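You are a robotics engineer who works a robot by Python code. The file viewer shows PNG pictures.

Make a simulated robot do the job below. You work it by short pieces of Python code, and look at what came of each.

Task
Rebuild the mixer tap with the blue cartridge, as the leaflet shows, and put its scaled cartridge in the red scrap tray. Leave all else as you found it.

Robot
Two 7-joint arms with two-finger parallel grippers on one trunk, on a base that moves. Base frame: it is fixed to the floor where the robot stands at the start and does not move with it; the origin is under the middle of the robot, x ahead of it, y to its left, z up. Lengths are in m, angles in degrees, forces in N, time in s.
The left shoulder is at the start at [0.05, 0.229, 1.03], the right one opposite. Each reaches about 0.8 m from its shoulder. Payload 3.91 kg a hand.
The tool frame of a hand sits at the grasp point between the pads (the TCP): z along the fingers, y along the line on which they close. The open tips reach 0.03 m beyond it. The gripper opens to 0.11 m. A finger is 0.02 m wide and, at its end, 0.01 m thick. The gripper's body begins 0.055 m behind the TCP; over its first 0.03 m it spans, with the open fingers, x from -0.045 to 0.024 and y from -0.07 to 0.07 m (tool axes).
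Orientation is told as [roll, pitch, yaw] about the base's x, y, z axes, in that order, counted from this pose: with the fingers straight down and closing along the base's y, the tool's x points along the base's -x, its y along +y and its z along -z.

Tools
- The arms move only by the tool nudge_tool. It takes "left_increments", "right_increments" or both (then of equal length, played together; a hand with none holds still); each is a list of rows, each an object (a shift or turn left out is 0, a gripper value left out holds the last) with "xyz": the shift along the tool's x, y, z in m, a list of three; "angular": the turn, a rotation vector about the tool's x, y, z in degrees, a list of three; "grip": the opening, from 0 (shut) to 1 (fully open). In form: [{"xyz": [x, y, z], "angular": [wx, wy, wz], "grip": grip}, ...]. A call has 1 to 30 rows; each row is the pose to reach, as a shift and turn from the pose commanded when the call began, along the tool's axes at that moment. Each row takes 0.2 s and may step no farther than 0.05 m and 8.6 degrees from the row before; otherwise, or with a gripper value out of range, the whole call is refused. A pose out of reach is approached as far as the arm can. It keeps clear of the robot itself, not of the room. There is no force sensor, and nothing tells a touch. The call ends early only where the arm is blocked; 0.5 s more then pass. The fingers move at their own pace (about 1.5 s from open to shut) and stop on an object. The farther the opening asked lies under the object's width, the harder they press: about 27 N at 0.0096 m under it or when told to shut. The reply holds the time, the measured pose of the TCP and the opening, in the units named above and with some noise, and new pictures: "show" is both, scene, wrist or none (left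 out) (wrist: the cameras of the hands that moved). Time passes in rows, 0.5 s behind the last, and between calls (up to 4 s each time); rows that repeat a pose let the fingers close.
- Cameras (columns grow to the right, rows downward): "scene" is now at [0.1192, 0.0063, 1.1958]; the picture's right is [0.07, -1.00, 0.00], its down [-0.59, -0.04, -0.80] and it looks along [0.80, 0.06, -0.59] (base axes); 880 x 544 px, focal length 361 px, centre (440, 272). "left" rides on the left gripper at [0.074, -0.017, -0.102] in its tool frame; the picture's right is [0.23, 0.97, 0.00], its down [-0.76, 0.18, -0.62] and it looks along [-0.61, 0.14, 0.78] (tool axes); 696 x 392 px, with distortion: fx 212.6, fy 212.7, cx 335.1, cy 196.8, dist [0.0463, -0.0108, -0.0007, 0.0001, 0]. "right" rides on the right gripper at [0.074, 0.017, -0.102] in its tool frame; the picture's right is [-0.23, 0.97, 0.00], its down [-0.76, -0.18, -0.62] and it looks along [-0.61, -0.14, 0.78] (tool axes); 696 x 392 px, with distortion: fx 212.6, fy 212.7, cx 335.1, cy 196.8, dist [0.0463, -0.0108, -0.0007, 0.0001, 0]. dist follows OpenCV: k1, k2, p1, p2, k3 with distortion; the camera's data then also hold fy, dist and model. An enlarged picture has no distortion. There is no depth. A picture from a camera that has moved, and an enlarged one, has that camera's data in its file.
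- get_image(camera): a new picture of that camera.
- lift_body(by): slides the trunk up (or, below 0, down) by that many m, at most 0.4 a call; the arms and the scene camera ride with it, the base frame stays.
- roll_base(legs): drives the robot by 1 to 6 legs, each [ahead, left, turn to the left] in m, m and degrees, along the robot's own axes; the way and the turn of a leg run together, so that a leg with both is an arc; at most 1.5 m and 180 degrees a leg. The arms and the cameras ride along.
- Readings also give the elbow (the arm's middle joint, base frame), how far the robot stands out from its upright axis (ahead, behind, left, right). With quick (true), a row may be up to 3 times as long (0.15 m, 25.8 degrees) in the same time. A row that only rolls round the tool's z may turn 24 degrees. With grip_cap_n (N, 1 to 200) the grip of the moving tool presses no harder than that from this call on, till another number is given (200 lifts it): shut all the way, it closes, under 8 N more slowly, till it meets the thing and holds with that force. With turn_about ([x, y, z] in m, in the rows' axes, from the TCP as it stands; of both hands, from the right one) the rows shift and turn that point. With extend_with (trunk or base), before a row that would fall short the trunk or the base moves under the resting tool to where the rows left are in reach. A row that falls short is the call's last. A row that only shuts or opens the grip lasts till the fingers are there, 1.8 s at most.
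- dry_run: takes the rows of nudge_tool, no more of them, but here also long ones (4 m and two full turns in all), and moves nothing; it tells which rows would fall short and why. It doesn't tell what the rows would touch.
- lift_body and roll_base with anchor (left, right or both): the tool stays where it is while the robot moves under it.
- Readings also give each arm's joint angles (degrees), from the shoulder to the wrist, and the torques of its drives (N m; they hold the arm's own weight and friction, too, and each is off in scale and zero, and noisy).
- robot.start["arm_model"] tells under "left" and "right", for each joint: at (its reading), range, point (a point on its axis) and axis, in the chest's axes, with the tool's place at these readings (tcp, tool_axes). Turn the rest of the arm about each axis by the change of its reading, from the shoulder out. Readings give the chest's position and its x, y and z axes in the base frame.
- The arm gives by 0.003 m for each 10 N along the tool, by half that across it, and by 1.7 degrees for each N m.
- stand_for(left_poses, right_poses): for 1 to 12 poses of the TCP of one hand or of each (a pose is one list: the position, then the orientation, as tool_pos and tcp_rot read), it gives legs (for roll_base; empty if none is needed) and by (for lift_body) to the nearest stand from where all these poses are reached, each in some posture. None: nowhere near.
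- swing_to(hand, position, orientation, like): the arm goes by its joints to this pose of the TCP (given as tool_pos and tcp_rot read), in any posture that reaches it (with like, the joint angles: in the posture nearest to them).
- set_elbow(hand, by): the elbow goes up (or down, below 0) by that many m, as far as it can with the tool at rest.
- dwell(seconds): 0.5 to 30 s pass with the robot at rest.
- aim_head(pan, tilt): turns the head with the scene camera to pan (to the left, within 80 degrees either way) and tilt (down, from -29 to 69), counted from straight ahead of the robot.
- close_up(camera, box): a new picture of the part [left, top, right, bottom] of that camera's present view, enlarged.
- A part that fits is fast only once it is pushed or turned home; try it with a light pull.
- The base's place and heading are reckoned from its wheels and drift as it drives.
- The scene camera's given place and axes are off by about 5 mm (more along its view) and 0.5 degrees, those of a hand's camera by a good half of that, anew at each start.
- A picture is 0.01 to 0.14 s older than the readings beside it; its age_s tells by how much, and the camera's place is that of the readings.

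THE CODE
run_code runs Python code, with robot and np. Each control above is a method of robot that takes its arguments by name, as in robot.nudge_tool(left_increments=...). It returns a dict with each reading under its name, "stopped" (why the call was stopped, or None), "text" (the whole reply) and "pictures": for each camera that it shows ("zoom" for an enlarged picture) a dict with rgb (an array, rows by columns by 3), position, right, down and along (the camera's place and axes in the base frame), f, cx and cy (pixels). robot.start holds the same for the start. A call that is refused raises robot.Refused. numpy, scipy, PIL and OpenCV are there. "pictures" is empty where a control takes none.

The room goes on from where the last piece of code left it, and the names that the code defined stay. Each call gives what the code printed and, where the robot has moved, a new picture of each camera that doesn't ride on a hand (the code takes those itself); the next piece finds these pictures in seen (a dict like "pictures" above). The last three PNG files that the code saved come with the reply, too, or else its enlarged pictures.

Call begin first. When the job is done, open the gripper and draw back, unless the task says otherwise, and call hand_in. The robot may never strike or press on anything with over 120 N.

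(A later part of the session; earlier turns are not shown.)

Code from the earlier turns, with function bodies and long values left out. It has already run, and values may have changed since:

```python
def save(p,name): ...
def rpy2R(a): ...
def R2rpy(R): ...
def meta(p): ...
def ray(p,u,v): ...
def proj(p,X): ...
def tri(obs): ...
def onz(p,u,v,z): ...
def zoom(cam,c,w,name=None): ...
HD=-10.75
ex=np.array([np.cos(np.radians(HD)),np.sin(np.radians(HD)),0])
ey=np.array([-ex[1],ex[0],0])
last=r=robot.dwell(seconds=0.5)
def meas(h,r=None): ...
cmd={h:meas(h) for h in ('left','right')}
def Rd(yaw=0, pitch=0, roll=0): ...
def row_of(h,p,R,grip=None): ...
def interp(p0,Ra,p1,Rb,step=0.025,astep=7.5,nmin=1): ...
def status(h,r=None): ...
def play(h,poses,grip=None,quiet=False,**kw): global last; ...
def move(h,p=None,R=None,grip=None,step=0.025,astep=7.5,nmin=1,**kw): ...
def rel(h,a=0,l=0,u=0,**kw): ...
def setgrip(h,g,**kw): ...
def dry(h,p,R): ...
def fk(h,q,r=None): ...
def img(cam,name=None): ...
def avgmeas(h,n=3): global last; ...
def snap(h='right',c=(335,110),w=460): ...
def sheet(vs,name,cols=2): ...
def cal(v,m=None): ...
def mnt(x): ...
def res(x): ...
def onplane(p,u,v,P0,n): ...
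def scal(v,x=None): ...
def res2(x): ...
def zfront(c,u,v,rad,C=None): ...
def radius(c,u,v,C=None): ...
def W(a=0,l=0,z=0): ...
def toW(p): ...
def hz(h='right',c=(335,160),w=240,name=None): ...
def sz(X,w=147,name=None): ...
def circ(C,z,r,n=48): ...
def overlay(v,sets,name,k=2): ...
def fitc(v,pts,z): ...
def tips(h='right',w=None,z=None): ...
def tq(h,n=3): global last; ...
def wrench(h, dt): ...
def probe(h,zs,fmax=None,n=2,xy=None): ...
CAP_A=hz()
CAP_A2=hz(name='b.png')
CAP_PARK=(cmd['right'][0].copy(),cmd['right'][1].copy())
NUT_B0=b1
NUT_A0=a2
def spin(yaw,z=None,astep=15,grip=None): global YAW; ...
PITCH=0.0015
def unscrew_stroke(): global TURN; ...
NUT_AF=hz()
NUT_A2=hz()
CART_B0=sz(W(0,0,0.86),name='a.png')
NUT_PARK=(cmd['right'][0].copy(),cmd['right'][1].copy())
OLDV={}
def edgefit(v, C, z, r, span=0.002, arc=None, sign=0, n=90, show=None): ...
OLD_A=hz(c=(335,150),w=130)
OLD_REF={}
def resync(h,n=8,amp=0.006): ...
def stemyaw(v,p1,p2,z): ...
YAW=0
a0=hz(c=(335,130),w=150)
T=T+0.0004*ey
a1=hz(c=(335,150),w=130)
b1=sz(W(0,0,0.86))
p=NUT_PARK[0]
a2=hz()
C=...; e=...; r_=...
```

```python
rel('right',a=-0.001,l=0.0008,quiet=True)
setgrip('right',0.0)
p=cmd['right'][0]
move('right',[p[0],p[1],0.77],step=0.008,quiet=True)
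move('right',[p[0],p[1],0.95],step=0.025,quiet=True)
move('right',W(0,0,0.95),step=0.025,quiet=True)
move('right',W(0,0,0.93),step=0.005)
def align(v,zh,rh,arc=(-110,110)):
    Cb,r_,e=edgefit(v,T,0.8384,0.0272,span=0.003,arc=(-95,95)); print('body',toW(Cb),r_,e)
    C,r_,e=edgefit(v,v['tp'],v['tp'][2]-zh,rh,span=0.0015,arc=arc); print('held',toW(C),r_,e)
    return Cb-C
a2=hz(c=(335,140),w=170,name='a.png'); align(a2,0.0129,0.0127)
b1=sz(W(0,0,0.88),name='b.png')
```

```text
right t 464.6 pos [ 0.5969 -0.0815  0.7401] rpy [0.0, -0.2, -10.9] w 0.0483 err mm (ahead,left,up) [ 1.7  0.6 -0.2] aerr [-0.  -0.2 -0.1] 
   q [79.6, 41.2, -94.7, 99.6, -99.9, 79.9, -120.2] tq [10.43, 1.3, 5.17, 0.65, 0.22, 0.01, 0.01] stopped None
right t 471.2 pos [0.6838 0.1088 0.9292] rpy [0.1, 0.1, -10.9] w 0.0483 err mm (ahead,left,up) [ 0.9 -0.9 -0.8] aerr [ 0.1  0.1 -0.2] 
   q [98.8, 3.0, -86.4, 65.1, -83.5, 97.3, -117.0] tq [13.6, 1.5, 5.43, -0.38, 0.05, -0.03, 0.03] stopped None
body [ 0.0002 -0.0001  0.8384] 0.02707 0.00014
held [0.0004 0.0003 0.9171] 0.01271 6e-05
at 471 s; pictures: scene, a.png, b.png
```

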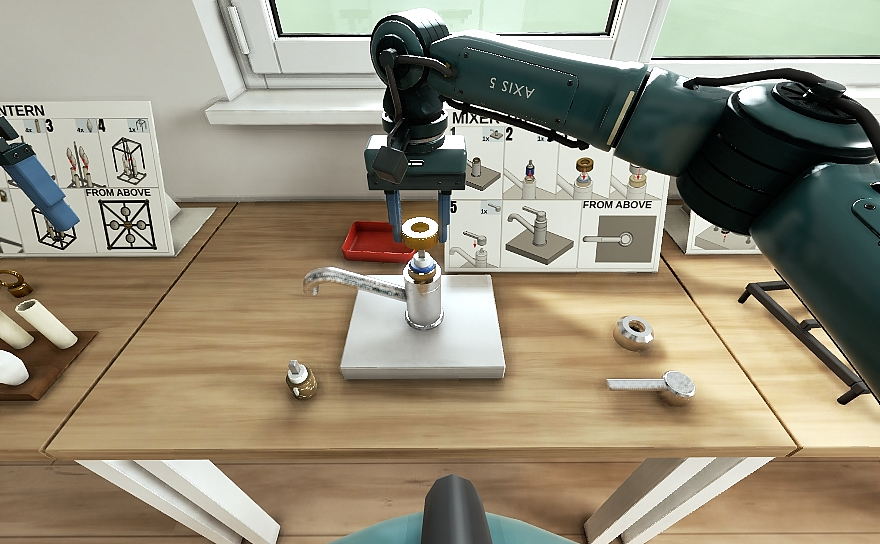

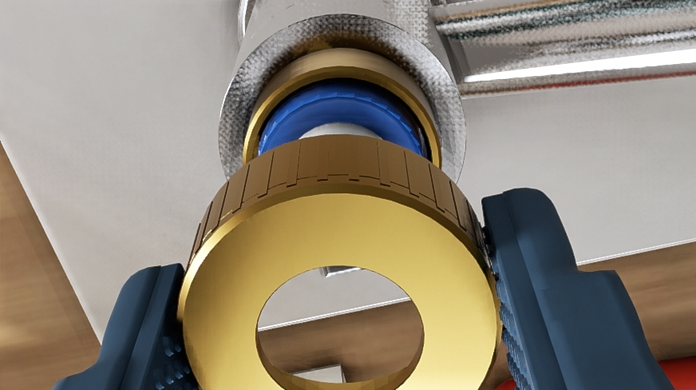

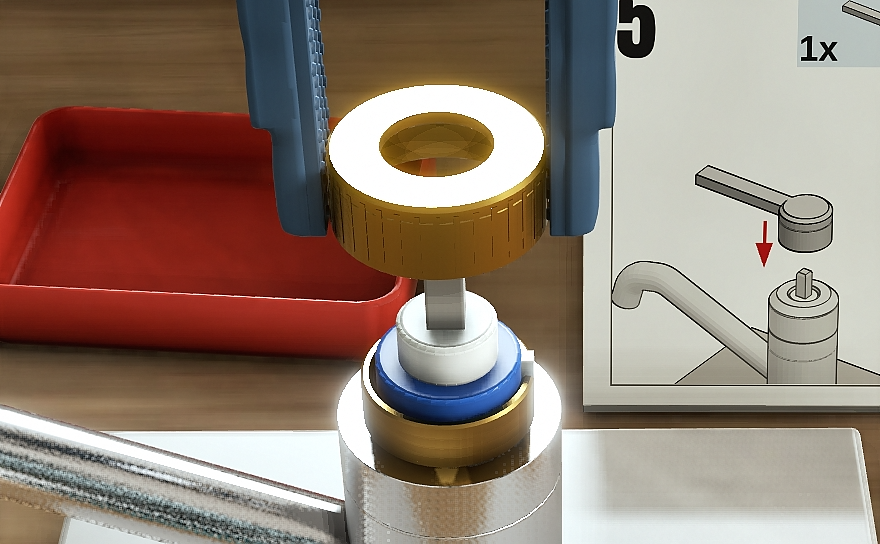

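```python
T=T-0.0002*ex-0.0003*ey
spin(30,astep=7.5)
move('right',W(0,0,0.90),step=0.004,quiet=True)
move('right',W(0,0,0.892),step=0.003,quiet=True)
a2=hz(c=(335,140),w=170); align(a2,0.0129,0.0127,arc=(-90,90))
t_free=tq('right')
F=probe('right',[0.889,0.886,0.884,0.882,0.880,0.8785,0.877,0.8755,0.874,0.8725],fmax=3.5)
a3=hz(); sheet([NUT_AF,a3],'a.png'); b1=sz(W(0,0,0.85),name='b.png')
```

```text
body [0.0003 0.0005 0.8384] 0.02712 0.00016
held [-0.0001  0.0002  0.8791] 0.01245 4e-05
z 0.889 meas 0.8882 F [-0.15 -0.07 -0.67  0.01] w 0.0483
z 0.886 meas 0.8843 F [ 0.08  0.19 -0.29 -0.01] w 0.0483
z 0.884 meas 0.8841 F [ 0.15 -0.33 -0.6  -0.01] w 0.0483
z 0.882 meas 0.8809 F [-0.01  0.06 -0.45 -0.02] w 0.0483
z 0.88 meas 0.88 F [ 0.24 -0.04 -0.97  0.01] w 0.0483
z 0.8785 meas 0.8763 F [ 0.51  0.28 -0.71 -0.01] w 0.0483
z 0.877 meas 0.8762 F [ 1.79  2.82 -0.06  0.  ] w 0.0483
z 0.8755 meas 0.8762 F [4.2  3.35 0.96 0.05] w 0.0483
z 0.874 meas 0.8762 F [4.19 2.83 4.74 0.01] w 0.0483
at 492 s; pictures: scene, a.png, b.png
```

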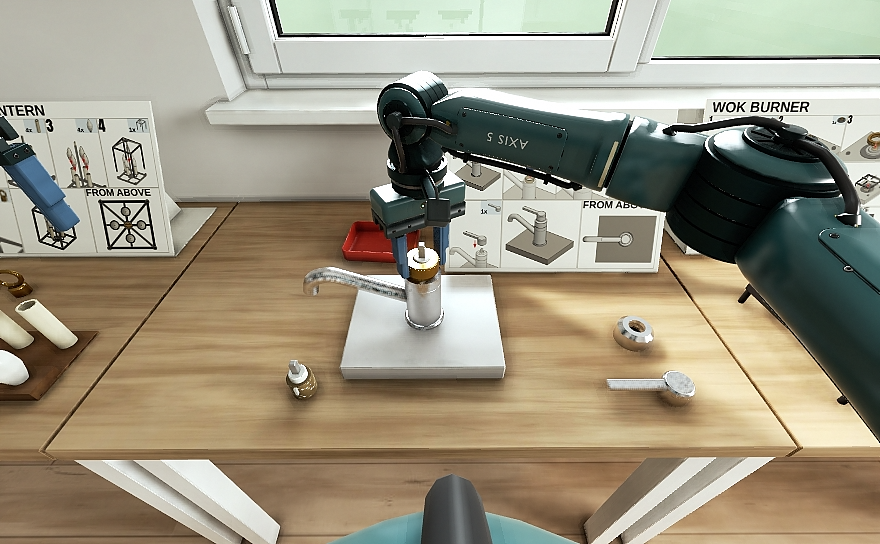

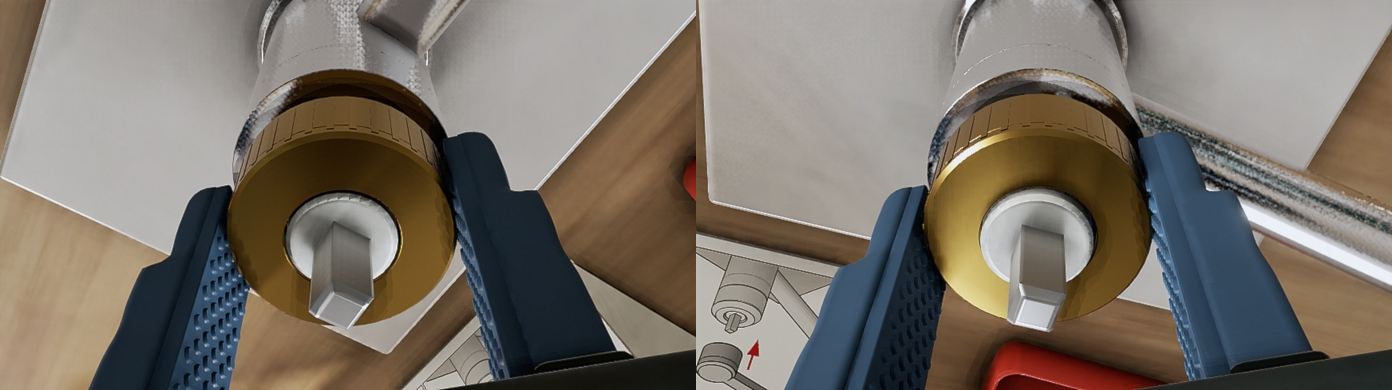

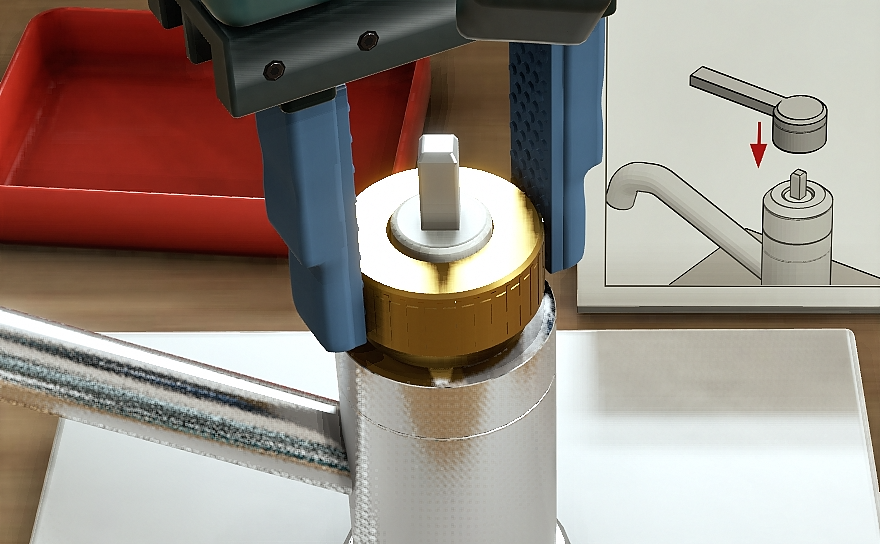

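```python
T=T+0.0005*ex+0.0004*ey
move('right',W(0,0,0.8748),quiet=True)
DOWN=0
for yaw in (0,-30,-60,-90,-120,-150,-180,-225,-270):
    DOWN+=YAW-yaw
    spin(yaw,0.8750-PITCH*DOWN/360,astep=7.5)
    t=tq('right',2); print(DOWN,yaw,last['right_tcp_rot'],last['right_tool_pos'],t[-1])
    if abs(t[-1])>0.35: break
z=cmd['right'][0][2]
probe('right',[z+0.0015,z+0.003,z+0.004])
move('right',W(0,0,z+0.0012),quiet=True)
a3=hz(name='a.png'); b1=sz(W(0,0,0.85),name='b.png')
```

```text
30 0 [0.1, -0.1, -10.6] [0.6848, 0.1091, 0.876] 0.045
60 -30 [0.2, -0.1, -40.7] [0.6846, 0.1089, 0.8759] 0.025
90 -60 [0.0, -0.1, -70.5] [0.6845, 0.1079, 0.876] 0.060000000000000005
120 -90 [0.1, -0.1, -100.6] [0.6842, 0.1079, 0.8759] 0.02
150 -120 [0.1, -0.1, -130.8] [0.6826, 0.109, 0.8756] 0.015
180 -150 [0.1, -0.1, -160.7] [0.6825, 0.1092, 0.8755] 0.06
210 -180 [0.2, -0.1, 169.3] [0.6825, 0.1095, 0.8754] 0.005
255 -225 [0.0, -0.1, 124.1] [0.6825, 0.1095, 0.8746] 0.05500000000000001
300 -270 [0.3, -0.2, 79.2] [0.683, 0.1096, 0.8744] -0.01
z 0.8752 meas 0.8744 F [ 0.32  0.64 -3.28  0.01] w 0.0483
z 0.8768 meas 0.8744 F [-0.44  0.81 -8.27 -0.04] w 0.0483
z 0.8778 meas 0.8744 F [-0.08  1.25 -8.24 -0.03] w 0.0483
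at 520 s; pictures: scene, a.png, b.png
```

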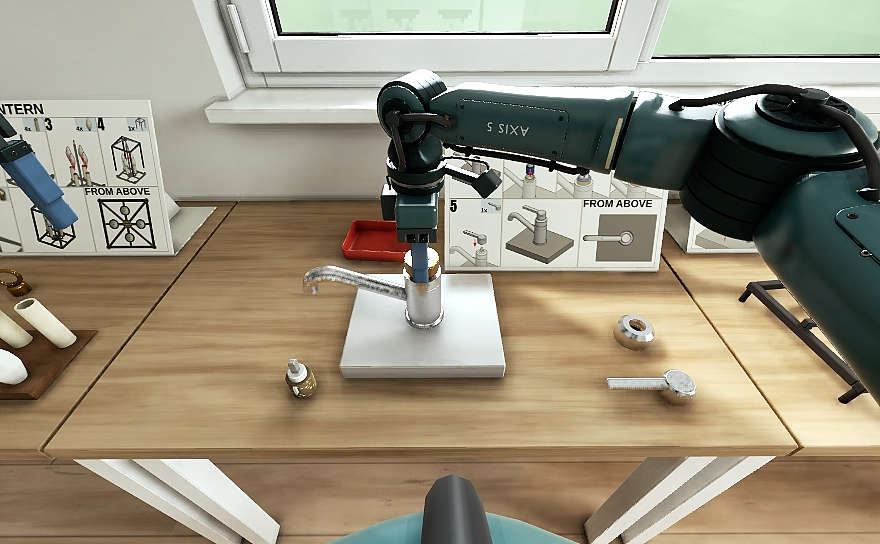

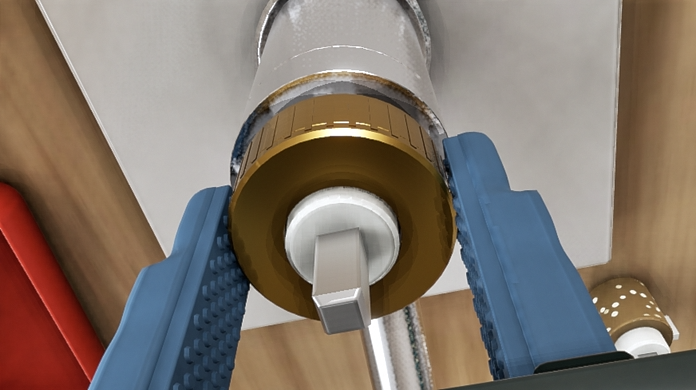

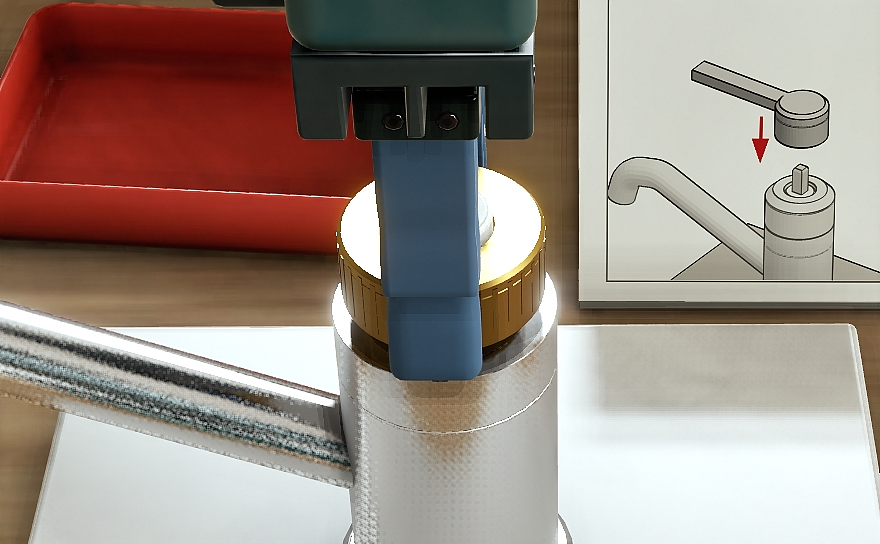

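```python
def znut(): return max(0.8715,0.8762-PITCH*DOWN/360)
def rewind():
    move('right',W(0,0,znut()),quiet=True)
    setgrip('right',0.62,quiet=True); spin(45,astep=8); setgrip('right',0.0,quiet=True)
def screw(yaws,lim=0.25):
    global DOWN
    for yaw in yaws:
        DOWN+=YAW-yaw
        spin(yaw,znut()-0.0004,astep=7.5)
        t=tq('right',2); print(DOWN,yaw,last['right_tcp_rot'],last['right_tool_pos'],round(t[-1],3),last['right_width'])
        if abs(t[-1])>lim: return True
    return False
for k in range(2):
    rewind()
    if screw(range(0,-271,-45)): break
a3=hz(name='a.png'); b1=sz(W(0,0,0.85),name='b.png')
```

```text
345 0 [-0.1, -0.1, -11.0] [0.6835, 0.1086, 0.8734] -0.065 0.0482
390 -45 [-0.1, -0.1, -56.0] [0.6837, 0.1088, 0.8732] -0.085 0.0482
435 -90 [-0.1, -0.1, -100.9] [0.6824, 0.1095, 0.8721] 0.005 0.0482
480 -135 [0.0, 0.1, -146.1] [0.6826, 0.1092, 0.8719] 0.07 0.0482
525 -180 [-0.2, 0.2, 169.3] [0.6826, 0.109, 0.8717] 0.015 0.0481
570 -225 [-0.2, 0.1, 123.7] [0.6841, 0.108, 0.8709] -0.03 0.0481
615 -270 [-0.1, 0.2, 79.0] [0.6839, 0.1081, 0.8707] 0.08 0.0481
660 0 [-0.2, -0.1, -11.1] [0.683, 0.1093, 0.8728] 0.01 0.0483
705 -45 [-0.2, -0.2, -56.1] [0.6858, 0.1092, 0.8709] 0.045 0.0483
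750 -90 [-0.2, 0.0, -101.0] [0.6857, 0.1091, 0.8708] -0.015 0.0483
795 -135 [-0.2, -0.1, -145.9] [0.6857, 0.1091, 0.8706] -0.04 0.0483
840 -180 [-0.2, -0.1, 169.2] [0.6857, 0.1091, 0.8704] 0.035 0.0483
885 -225 [-0.2, -0.1, 124.3] [0.6836, 0.1092, 0.871] 0.14 0.0483
930 -270 [-0.2, -0.1, 79.0] [0.6836, 0.1092, 0.8708] 0.05 0.0483
at 577 s; pictures: scene, a.png, b.png
```

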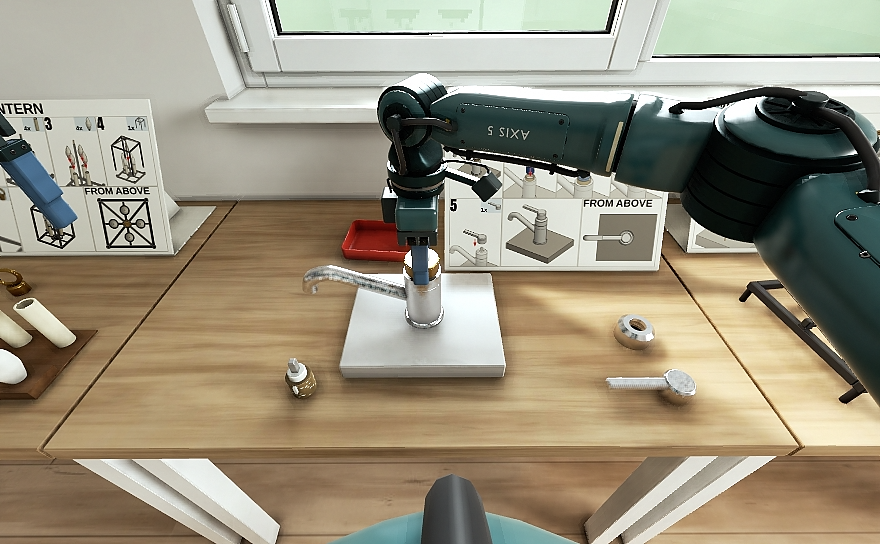

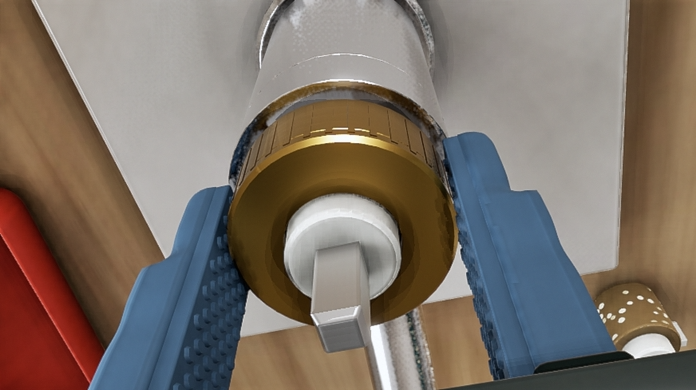

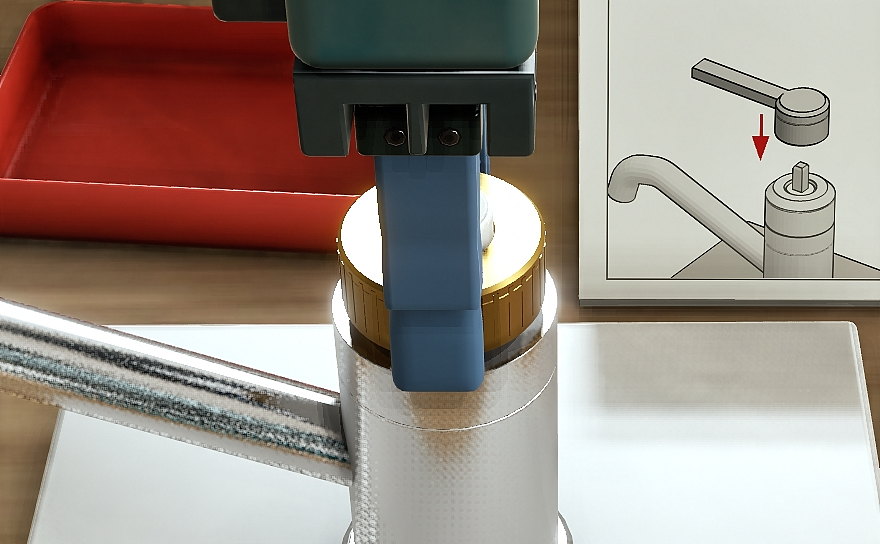

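```python
def znut(): return max(0.872,0.8767-PITCH*DOWN/360)
rewind()
P0=sz(W(0,0,0.80),w=260)
hit=screw([15,-15,-45]+list(range(-52,-271,-7)),lim=0.22)
print(hit)
a3=hz(name='a.png'); P1=sz(W(0,0,0.80),w=260); sheet([P0,P1],'b.png')
```

```text
960 15 [-0.1, 0.1, 4.0] [0.6835, 0.11, 0.8708] 0.015 0.0482
990 -15 [0.0, 0.0, -25.9] [0.6835, 0.1101, 0.8707] -0.04 0.0482
1020 -45 [-0.1, 0.1, -55.6] [0.6836, 0.1102, 0.8705] -0.025 0.0482
1027 -52 [0.0, 0.1, -62.8] [0.6837, 0.1102, 0.8705] -0.015 0.0482
1034 -59 [0.1, 0.1, -69.9] [0.6837, 0.1103, 0.8705] -0.045 0.0482
1041 -66 [0.0, 0.1, -76.7] [0.6838, 0.1103, 0.8705] -0.12 0.0479
1048 -73 [0.0, 0.0, -83.8] [0.6838, 0.1103, 0.8705] -0.05 0.0479
1055 -80 [-0.1, 0.2, -90.8] [0.6838, 0.1103, 0.8705] 0.085 0.0479
1062 -87 [-0.1, 0.1, -97.7] [0.6839, 0.1103, 0.8705] -0.065 0.0479
1069 -94 [0.0, 0.1, -104.7] [0.6839, 0.1103, 0.8705] 0.115 0.0479
1076 -101 [0.0, 0.1, -111.6] [0.6839, 0.1103, 0.8705] -0.115 0.0479
1083 -108 [0.0, 0.1, -118.7] [0.684, 0.1103, 0.8704] -0.01 0.0479
1090 -115 [0.0, -0.1, -125.6] [0.684, 0.1102, 0.8704] 0.03 0.0479
1097 -122 [0.0, -0.1, -132.8] [0.6849, 0.1087, 0.8696] -0.02 0.0478
1104 -129 [-0.1, 0.0, -139.7] [0.6849, 0.1087, 0.8696] 0.22 0.0478
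True
at 613 s; pictures: scene, a.png, b.png
```

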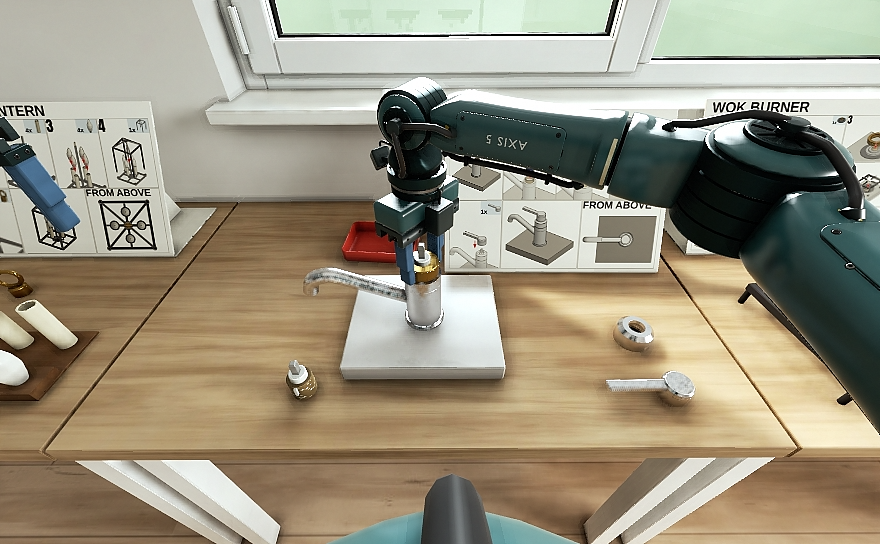

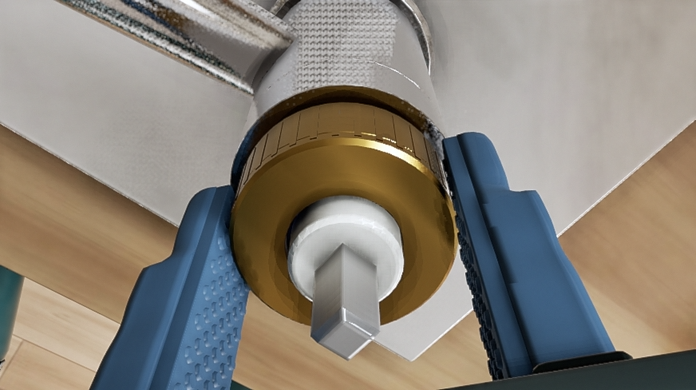

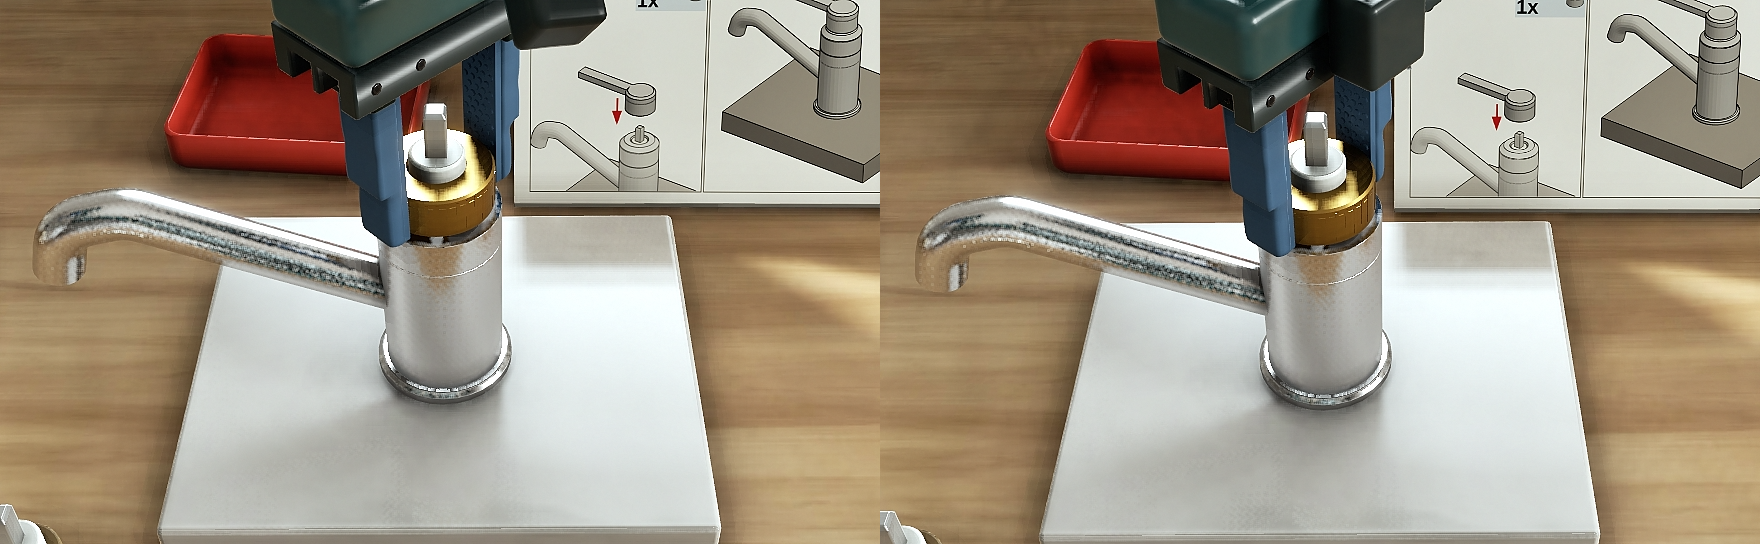

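```python
ims=[hz(c=(335,150),w=116)]
for d in (4,4,4):
    DOWN+=d; spin(YAW-d,astep=4); print(DOWN,last['right_tcp_rot'],last['right_tool_pos'],last['right_joint torques'],last['right_width'])
    ims.append(hz(c=(335,150),w=116))
sheet(ims,'a.png')
```

```text
1108 [0.0, -0.1, -143.3] [0.685, 0.1086, 0.8696] [15.02, 0.5, 6.18, -0.27, 0.77, 0.35, 0.37] 0.0478
1112 [-0.1, -0.1, -147.1] [0.685, 0.1085, 0.8696] [14.68, 0.75, 6.01, -0.64, 0.83, 0.32, 0.43] 0.0478
1116 [-0.1, 0.0, -151.4] [0.685, 0.1085, 0.8696] [14.32, 0.87, 6.15, -0.31, 0.75, 0.25, 0.42] 0.0478
at 615 s; pictures: scene, a.png
```

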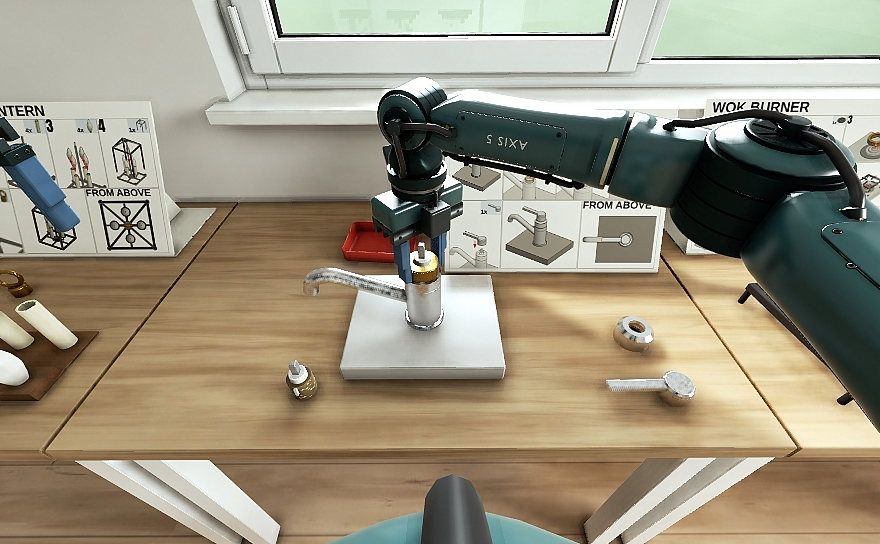

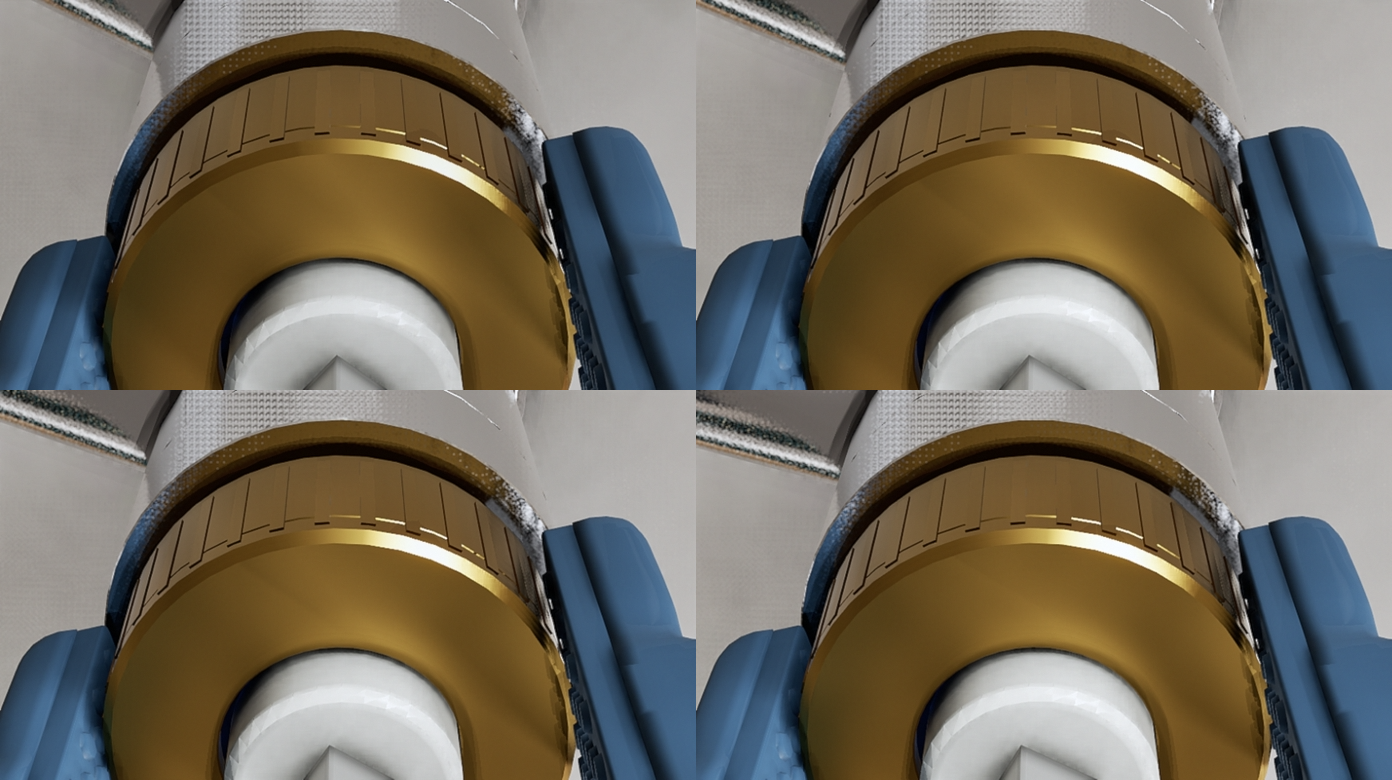

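```python
print(tq('right',3),last['right_tcp_rot'])
i0=hz(c=(335,150),w=116)
setgrip('right',0.7)
i1=hz(c=(335,150),w=116)
sheet([i0,i1],'c.png')
move('right',W(0,0,0.92),step=0.012,quiet=True)
spin(0,astep=8)
b1=sz(W(0,0,0.86)); a2=hz(c=(335,130),w=160)
sheet([NUT_B0,b1],'a.png'); sheet([NUT_A0,a2],'b.png')
for v in (NUT_A0,a2):
    Cb,r_,e=edgefit(v,T,0.8384,0.0272,span=0.002,arc=(-60,60)); print('body',toW(Cb),r_,e)
    C,r_,e=edgefit(v,T,0.8583,0.0245,span=0.001,arc=(70,290)); print('nut',toW(C),r_,e)
```

```text
[14.7     0.7267  6.4967 -0.1967  0.6967  0.2733  0.25  ] [-0.1, 0.0, -151.6]
right t 617.6 pos [0.684  0.1101 0.8704] rpy [-0.1, 0.0, -151.6] w 0.0769 err mm (ahead,left,up) [ 0.6  0.3 -1.3] aerr [0.1 0.  0.1] 
   q [94.8, 3.9, -91.7, 67.9, -84.9, 90.4, 24.8] tq [13.73, 0.71, 5.59, -0.8, 0.1, -0.08, 0.02] stopped None
body [-0.0012 -0.001   0.8384] 0.02685 5e-05
nut [-0.0001 -0.0011  0.8583] 0.02446 0.00014
body [ 0.0004 -0.0002  0.8384] 0.02674 4e-05
nut [ 0.0009 -0.0002  0.8583] 0.02465 9e-05
at 623 s; pictures: scene, c.png, a.png, b.png
```

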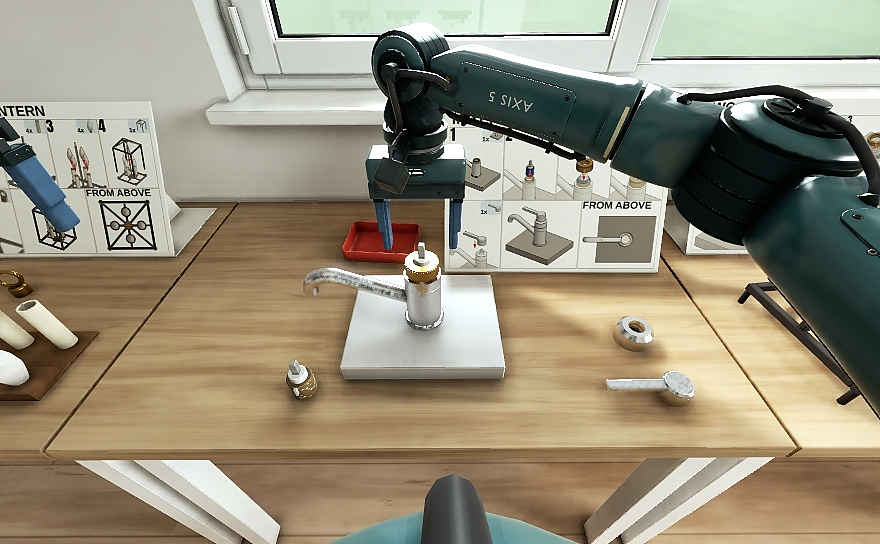

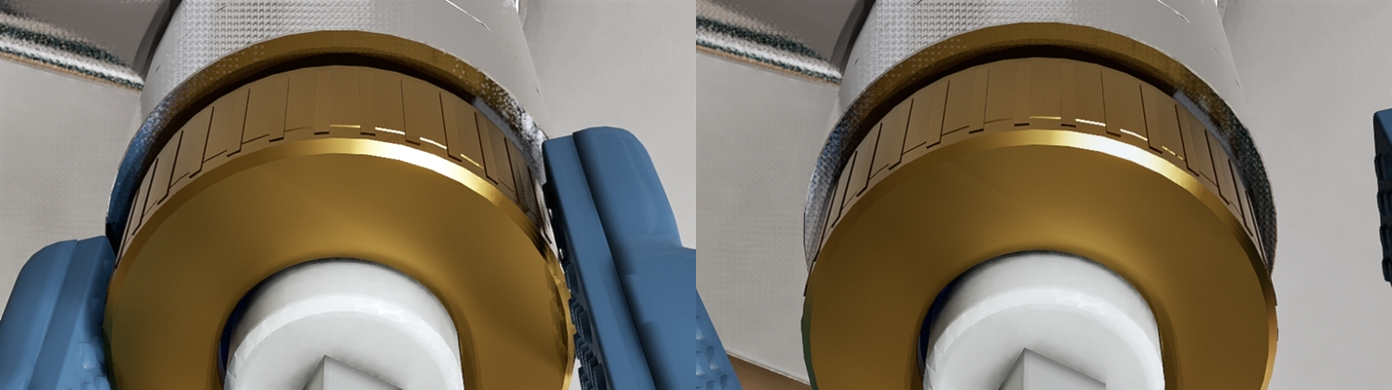

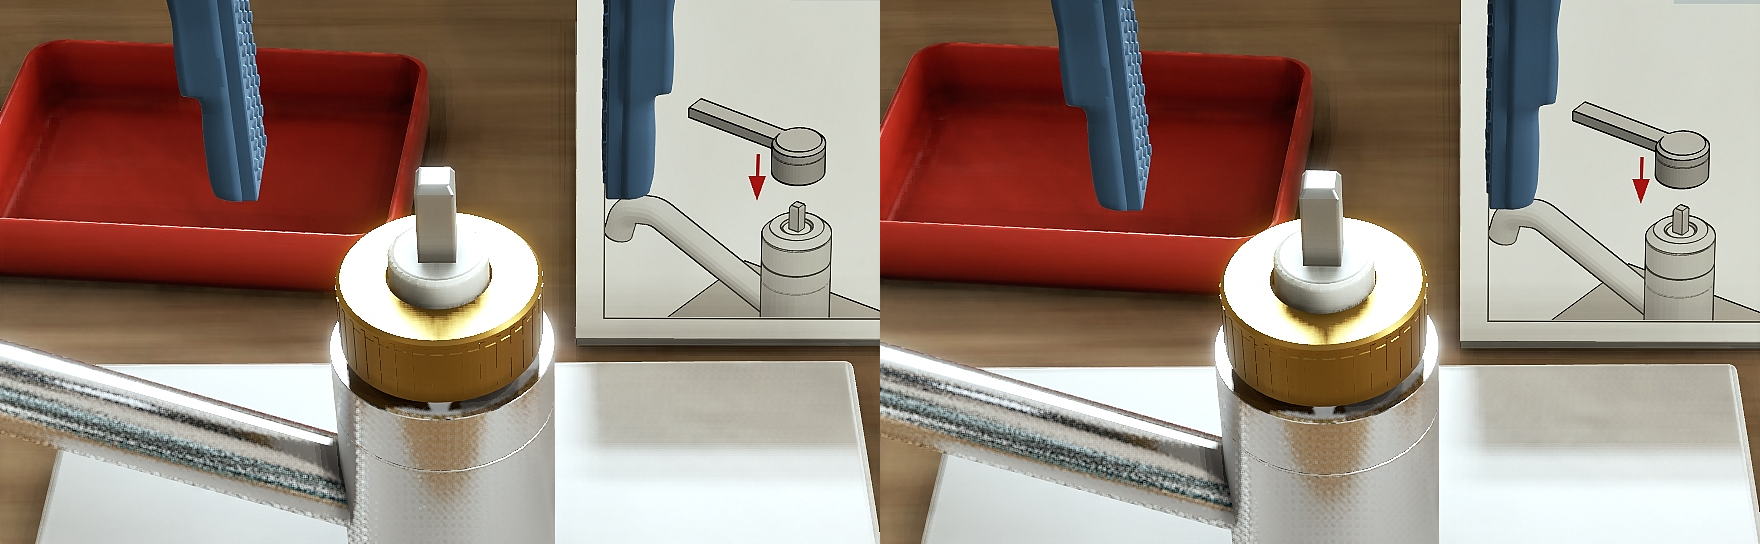

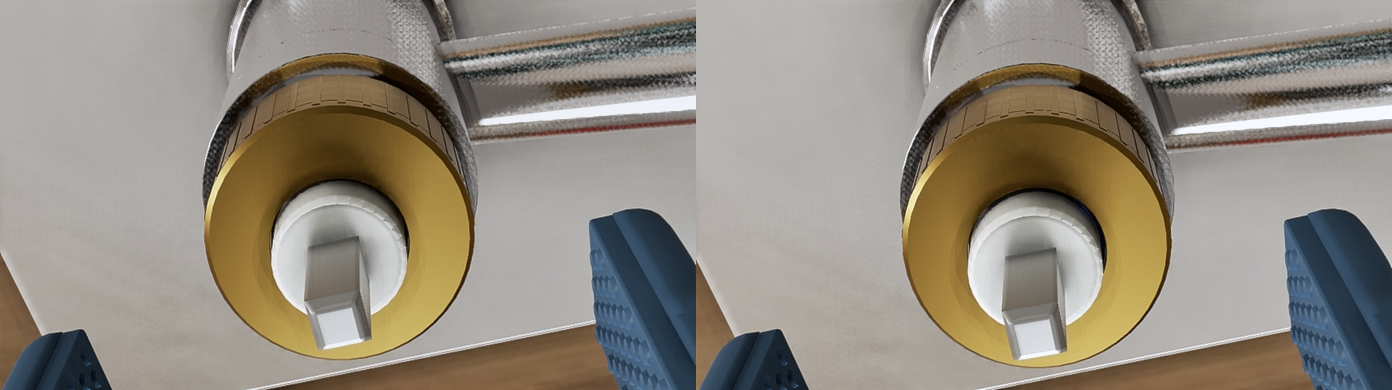

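```python
def edgey(v,x0,x1,y0,y1):
    g=np.asarray(v['rgb']).astype(float)[y0:y1,x0:x1].mean(1); d=np.abs(np.gradient(g,axis=0)).sum(1); i=np.argmax(d)
    w=d[max(i-2,0):i+3]; return round(y0+float((np.arange(max(i-2,0),max(i-2,0)+len(w))*w).sum()/w.sum()),2)
for v,dx,dy in ((NUT_B0,0,0),(b1,4,4)):
    print([edgey(v,x0+dx,x1+dx,y0+dy,y1+dy) for x0,x1,y0,y1 in [(425,445,160,173),(415,425,332,346),(436,450,396,408),(415,428,412,424),(462,475,412,424)]])
move('right',W(0,0,0.872),step=0.008,quiet=True)
setgrip('right',0.0)
ims=[hz(c=(335,150),w=116)]; P0=sz(W(0,0,0.80),w=260)
for i in range(10):
    DOWN+=3; spin(YAW-3,astep=3); t=last['right_joint torques']; print(DOWN,YAW+HD,last['right_tcp_rot'],last['right_tool_pos'],t,last['right_width'])
    ims.append(hz(c=(335,150),w=116))
    if abs(t[-1])>0.65: break
P1=sz(W(0,0,0.80),w=260); sheet([P0,P1],'b.png')
sheet([ims[0]]+ims[-3:],'a.png')
```

```text
[166.43, 339.31, 401.93, 419.1, 416.03]
[169.83, 343.56, 406.24, 422.66, 420.12]
right t 625.7 pos [0.6833 0.1081 0.872 ] rpy [0.1, 0.2, -10.7] w 0.0482 err mm (ahead,left,up) [ 0.2 -1.8  0. ] aerr [0.1 0.2 0. ] 
   q [92.5, 4.0, -87.8, 67.9, -88.4, 93.0, -116.0] tq [13.25, 1.68, 5.56, -0.65, 0.07, 0.5, -0.07] stopped None
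1119 -13.75 [0.2, 0.2, -13.0] [0.6833, 0.1081, 0.872] [13.97, 0.66, 5.39, -1.29, 0.24, 0.28, 0.51] 0.0482
1122 -16.75 [0.1, 0.1, -15.9] [0.6833, 0.1081, 0.872] [12.55, 0.42, 4.78, -0.59, 0.28, 0.13, 0.48] 0.0482
1125 -19.75 [0.1, 0.2, -19.1] [0.6833, 0.1082, 0.872] [12.58, 0.95, 5.19, -0.64, 0.27, -0.06, 0.57] 0.0482
1128 -22.75 [0.1, 0.0, -22.0] [0.6833, 0.1082, 0.8719] [13.3, 1.05, 4.83, -0.6, 0.25, -0.11, 0.55] 0.0482
1131 -25.75 [0.1, 0.0, -24.8] [0.6833, 0.1082, 0.8719] [12.76, 0.27, 4.79, -0.9, 0.26, 0.16, 0.67] 0.0482
at 628 s; pictures: scene, b.png, a.png
```

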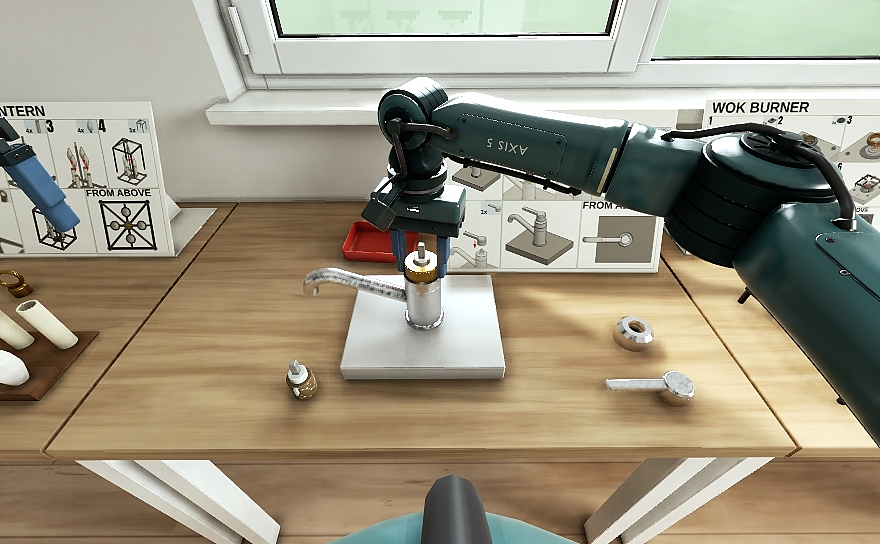

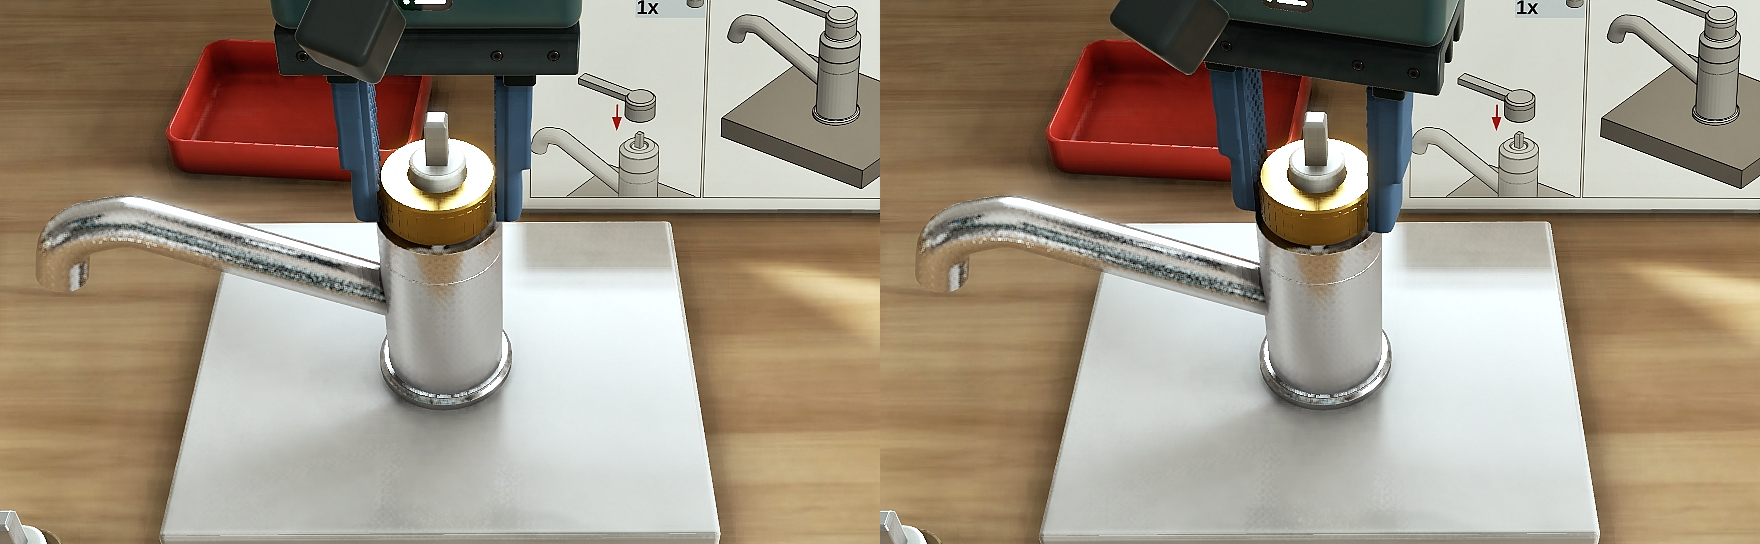

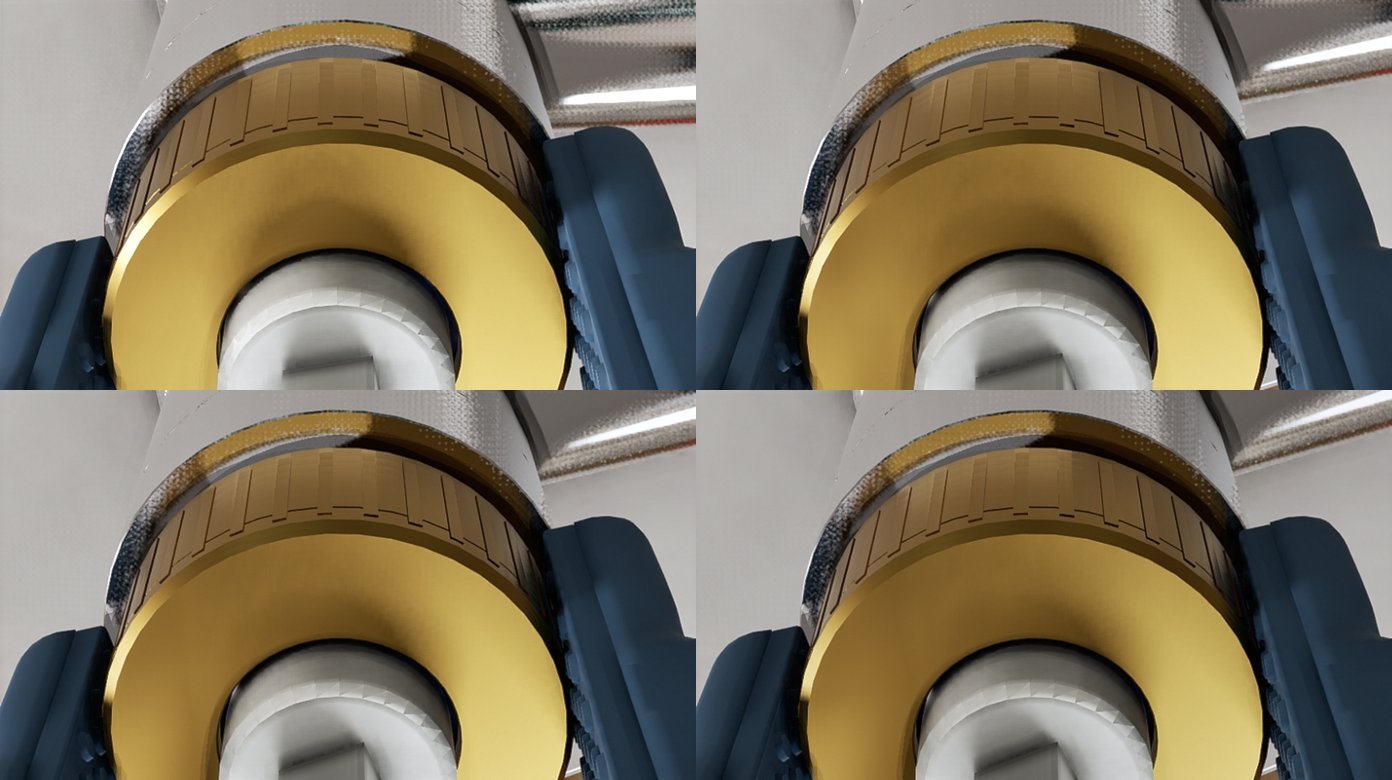

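```python
spin(YAW+0.7,astep=3)
setgrip('right',0.75,quiet=True)
move('right',W(0,0,0.95),step=0.012,quiet=True)
spin(0,astep=7.5)
p=CAP_PARK[0]
move('right',[p[0],p[1],0.95],step=0.03,quiet=True)
move('right',[p[0],p[1],0.785],step=0.025,quiet=True)
move('right',[p[0],p[1],0.7412],step=0.008)
a2=hz(); sheet([CAP_A2,a2],'c.png')
o=[]
for v in (CAP_A2,a2):
    C,r_,e=edgefit(v,v['tp'],v['tp'][2]-0.0036,0.0213,span=0.002,arc=(-180,180)); print('top',toW(C)-toW(v['tp']),r_,e); o.append(C-v['tp'])
```

```text
right t 638.1 pos [ 0.5979 -0.2198  0.7406] rpy [0.1, 0.0, -10.8] w 0.0823 err mm (ahead,left,up) [-2.5  1.1 -0.6] aerr [ 0.1 -0.  -0. ] 
   q [78.4, 55.0, -91.2, 91.2, -96.8, 79.4, -143.0] tq [10.91, 1.98, 5.8, 0.61, 0.16, -0.11, 0.04] stopped None
top [ 0.0014  0.0001 -0.0036] 0.02171 4e-05
top [ 0.0026 -0.0003 -0.0036] 0.02177 0.00011
at 638 s; pictures: scene, c.png
```

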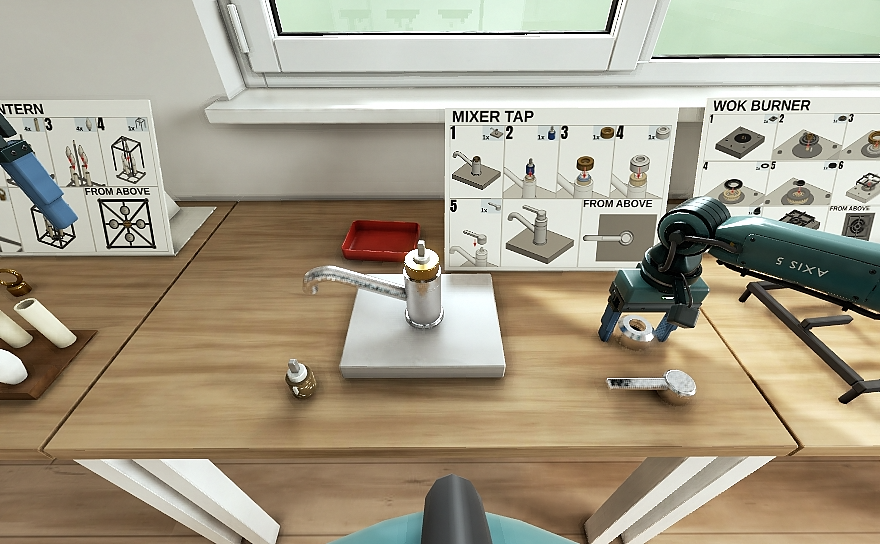

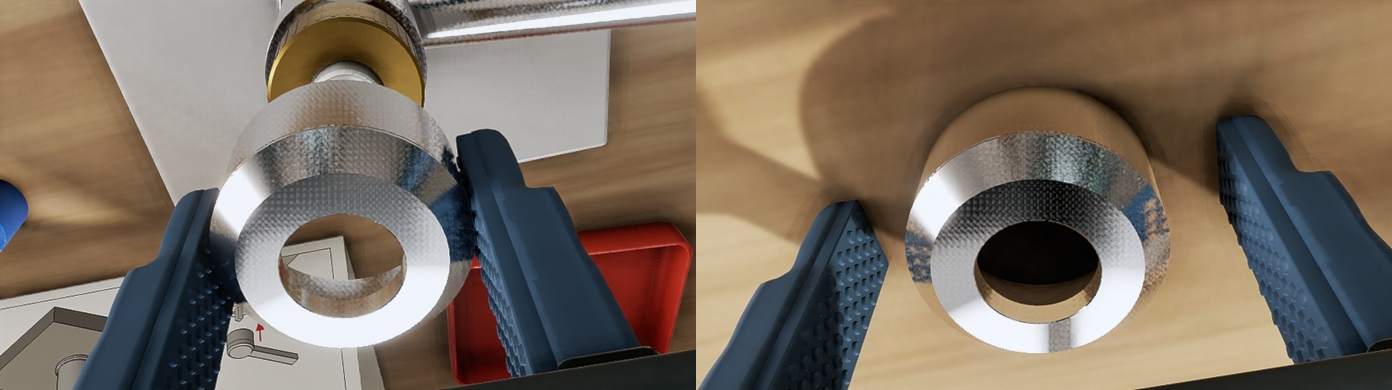

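```python
rel('right',a=0.0015,l=-0.0003,quiet=True)
setgrip('right',0.0)
p=cmd['right'][0]
move('right',[p[0],p[1],0.77],step=0.008,quiet=True)
move('right',[p[0],p[1],0.95],step=0.025,quiet=True)
move('right',W(0,0,0.95),step=0.025,quiet=True)
move('right',W(0,0,0.93),step=0.005)
def align2(v,zh,rh):
    Cb,r_,e=edgefit(v,T,0.8384,0.0272,span=0.002,arc=(-80,80)); print('body',toW(Cb),r_,e)
    C,r_,e=edgefit(v,v['tp'],v['tp'][2]-zh,rh,span=0.002); print('held',toW(C),r_,e)
    return Cb-C
a2=hz(c=(335,150),w=230,name='a.png'); align2(a2,0.0025,0.0214)
print('when it sat:'); align2(CAP_A,0.0025,0.0214)
b1=sz(W(0,0,0.88),name='b.png')
```

```text
right t 639.9 pos [ 0.5998 -0.2221  0.7399] rpy [0.2, 0.0, -10.9] w 0.0542 err mm (ahead,left,up) [-1.7 -0.5 -1.3] aerr [ 0.2 -0.  -0.1] 
   q [78.4, 54.8, -91.1, 90.6, -96.7, 79.4, -143.4] tq [11.23, 1.62, 6.19, 0.29, 0.14, -0.01, -0.01] stopped None
right t 647.6 pos [0.6832 0.1099 0.9287] rpy [0.2, 0.0, -10.9] w 0.0542 err mm (ahead,left,up) [-0.2 -0.1 -1.3] aerr [ 0.2 -0.  -0.1] 
   q [95.8, 2.8, -82.5, 65.6, -87.9, 99.3, -116.5] tq [13.51, 1.07, 5.37, -0.7, 0.16, -0.09, 0.03] stopped None
body [ 0.0006 -0.0012  0.8384] 0.02721 8e-05
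held [-0.      0.0002  0.9275] 0.02164 7e-05
when it sat:
body [ 0.0004 -0.0006  0.8384] 0.02744 0.00022
held [ 0.0006 -0.0007  0.8685] 0.02148 8e-05
at 648 s; pictures: scene, a.png, b.png
```

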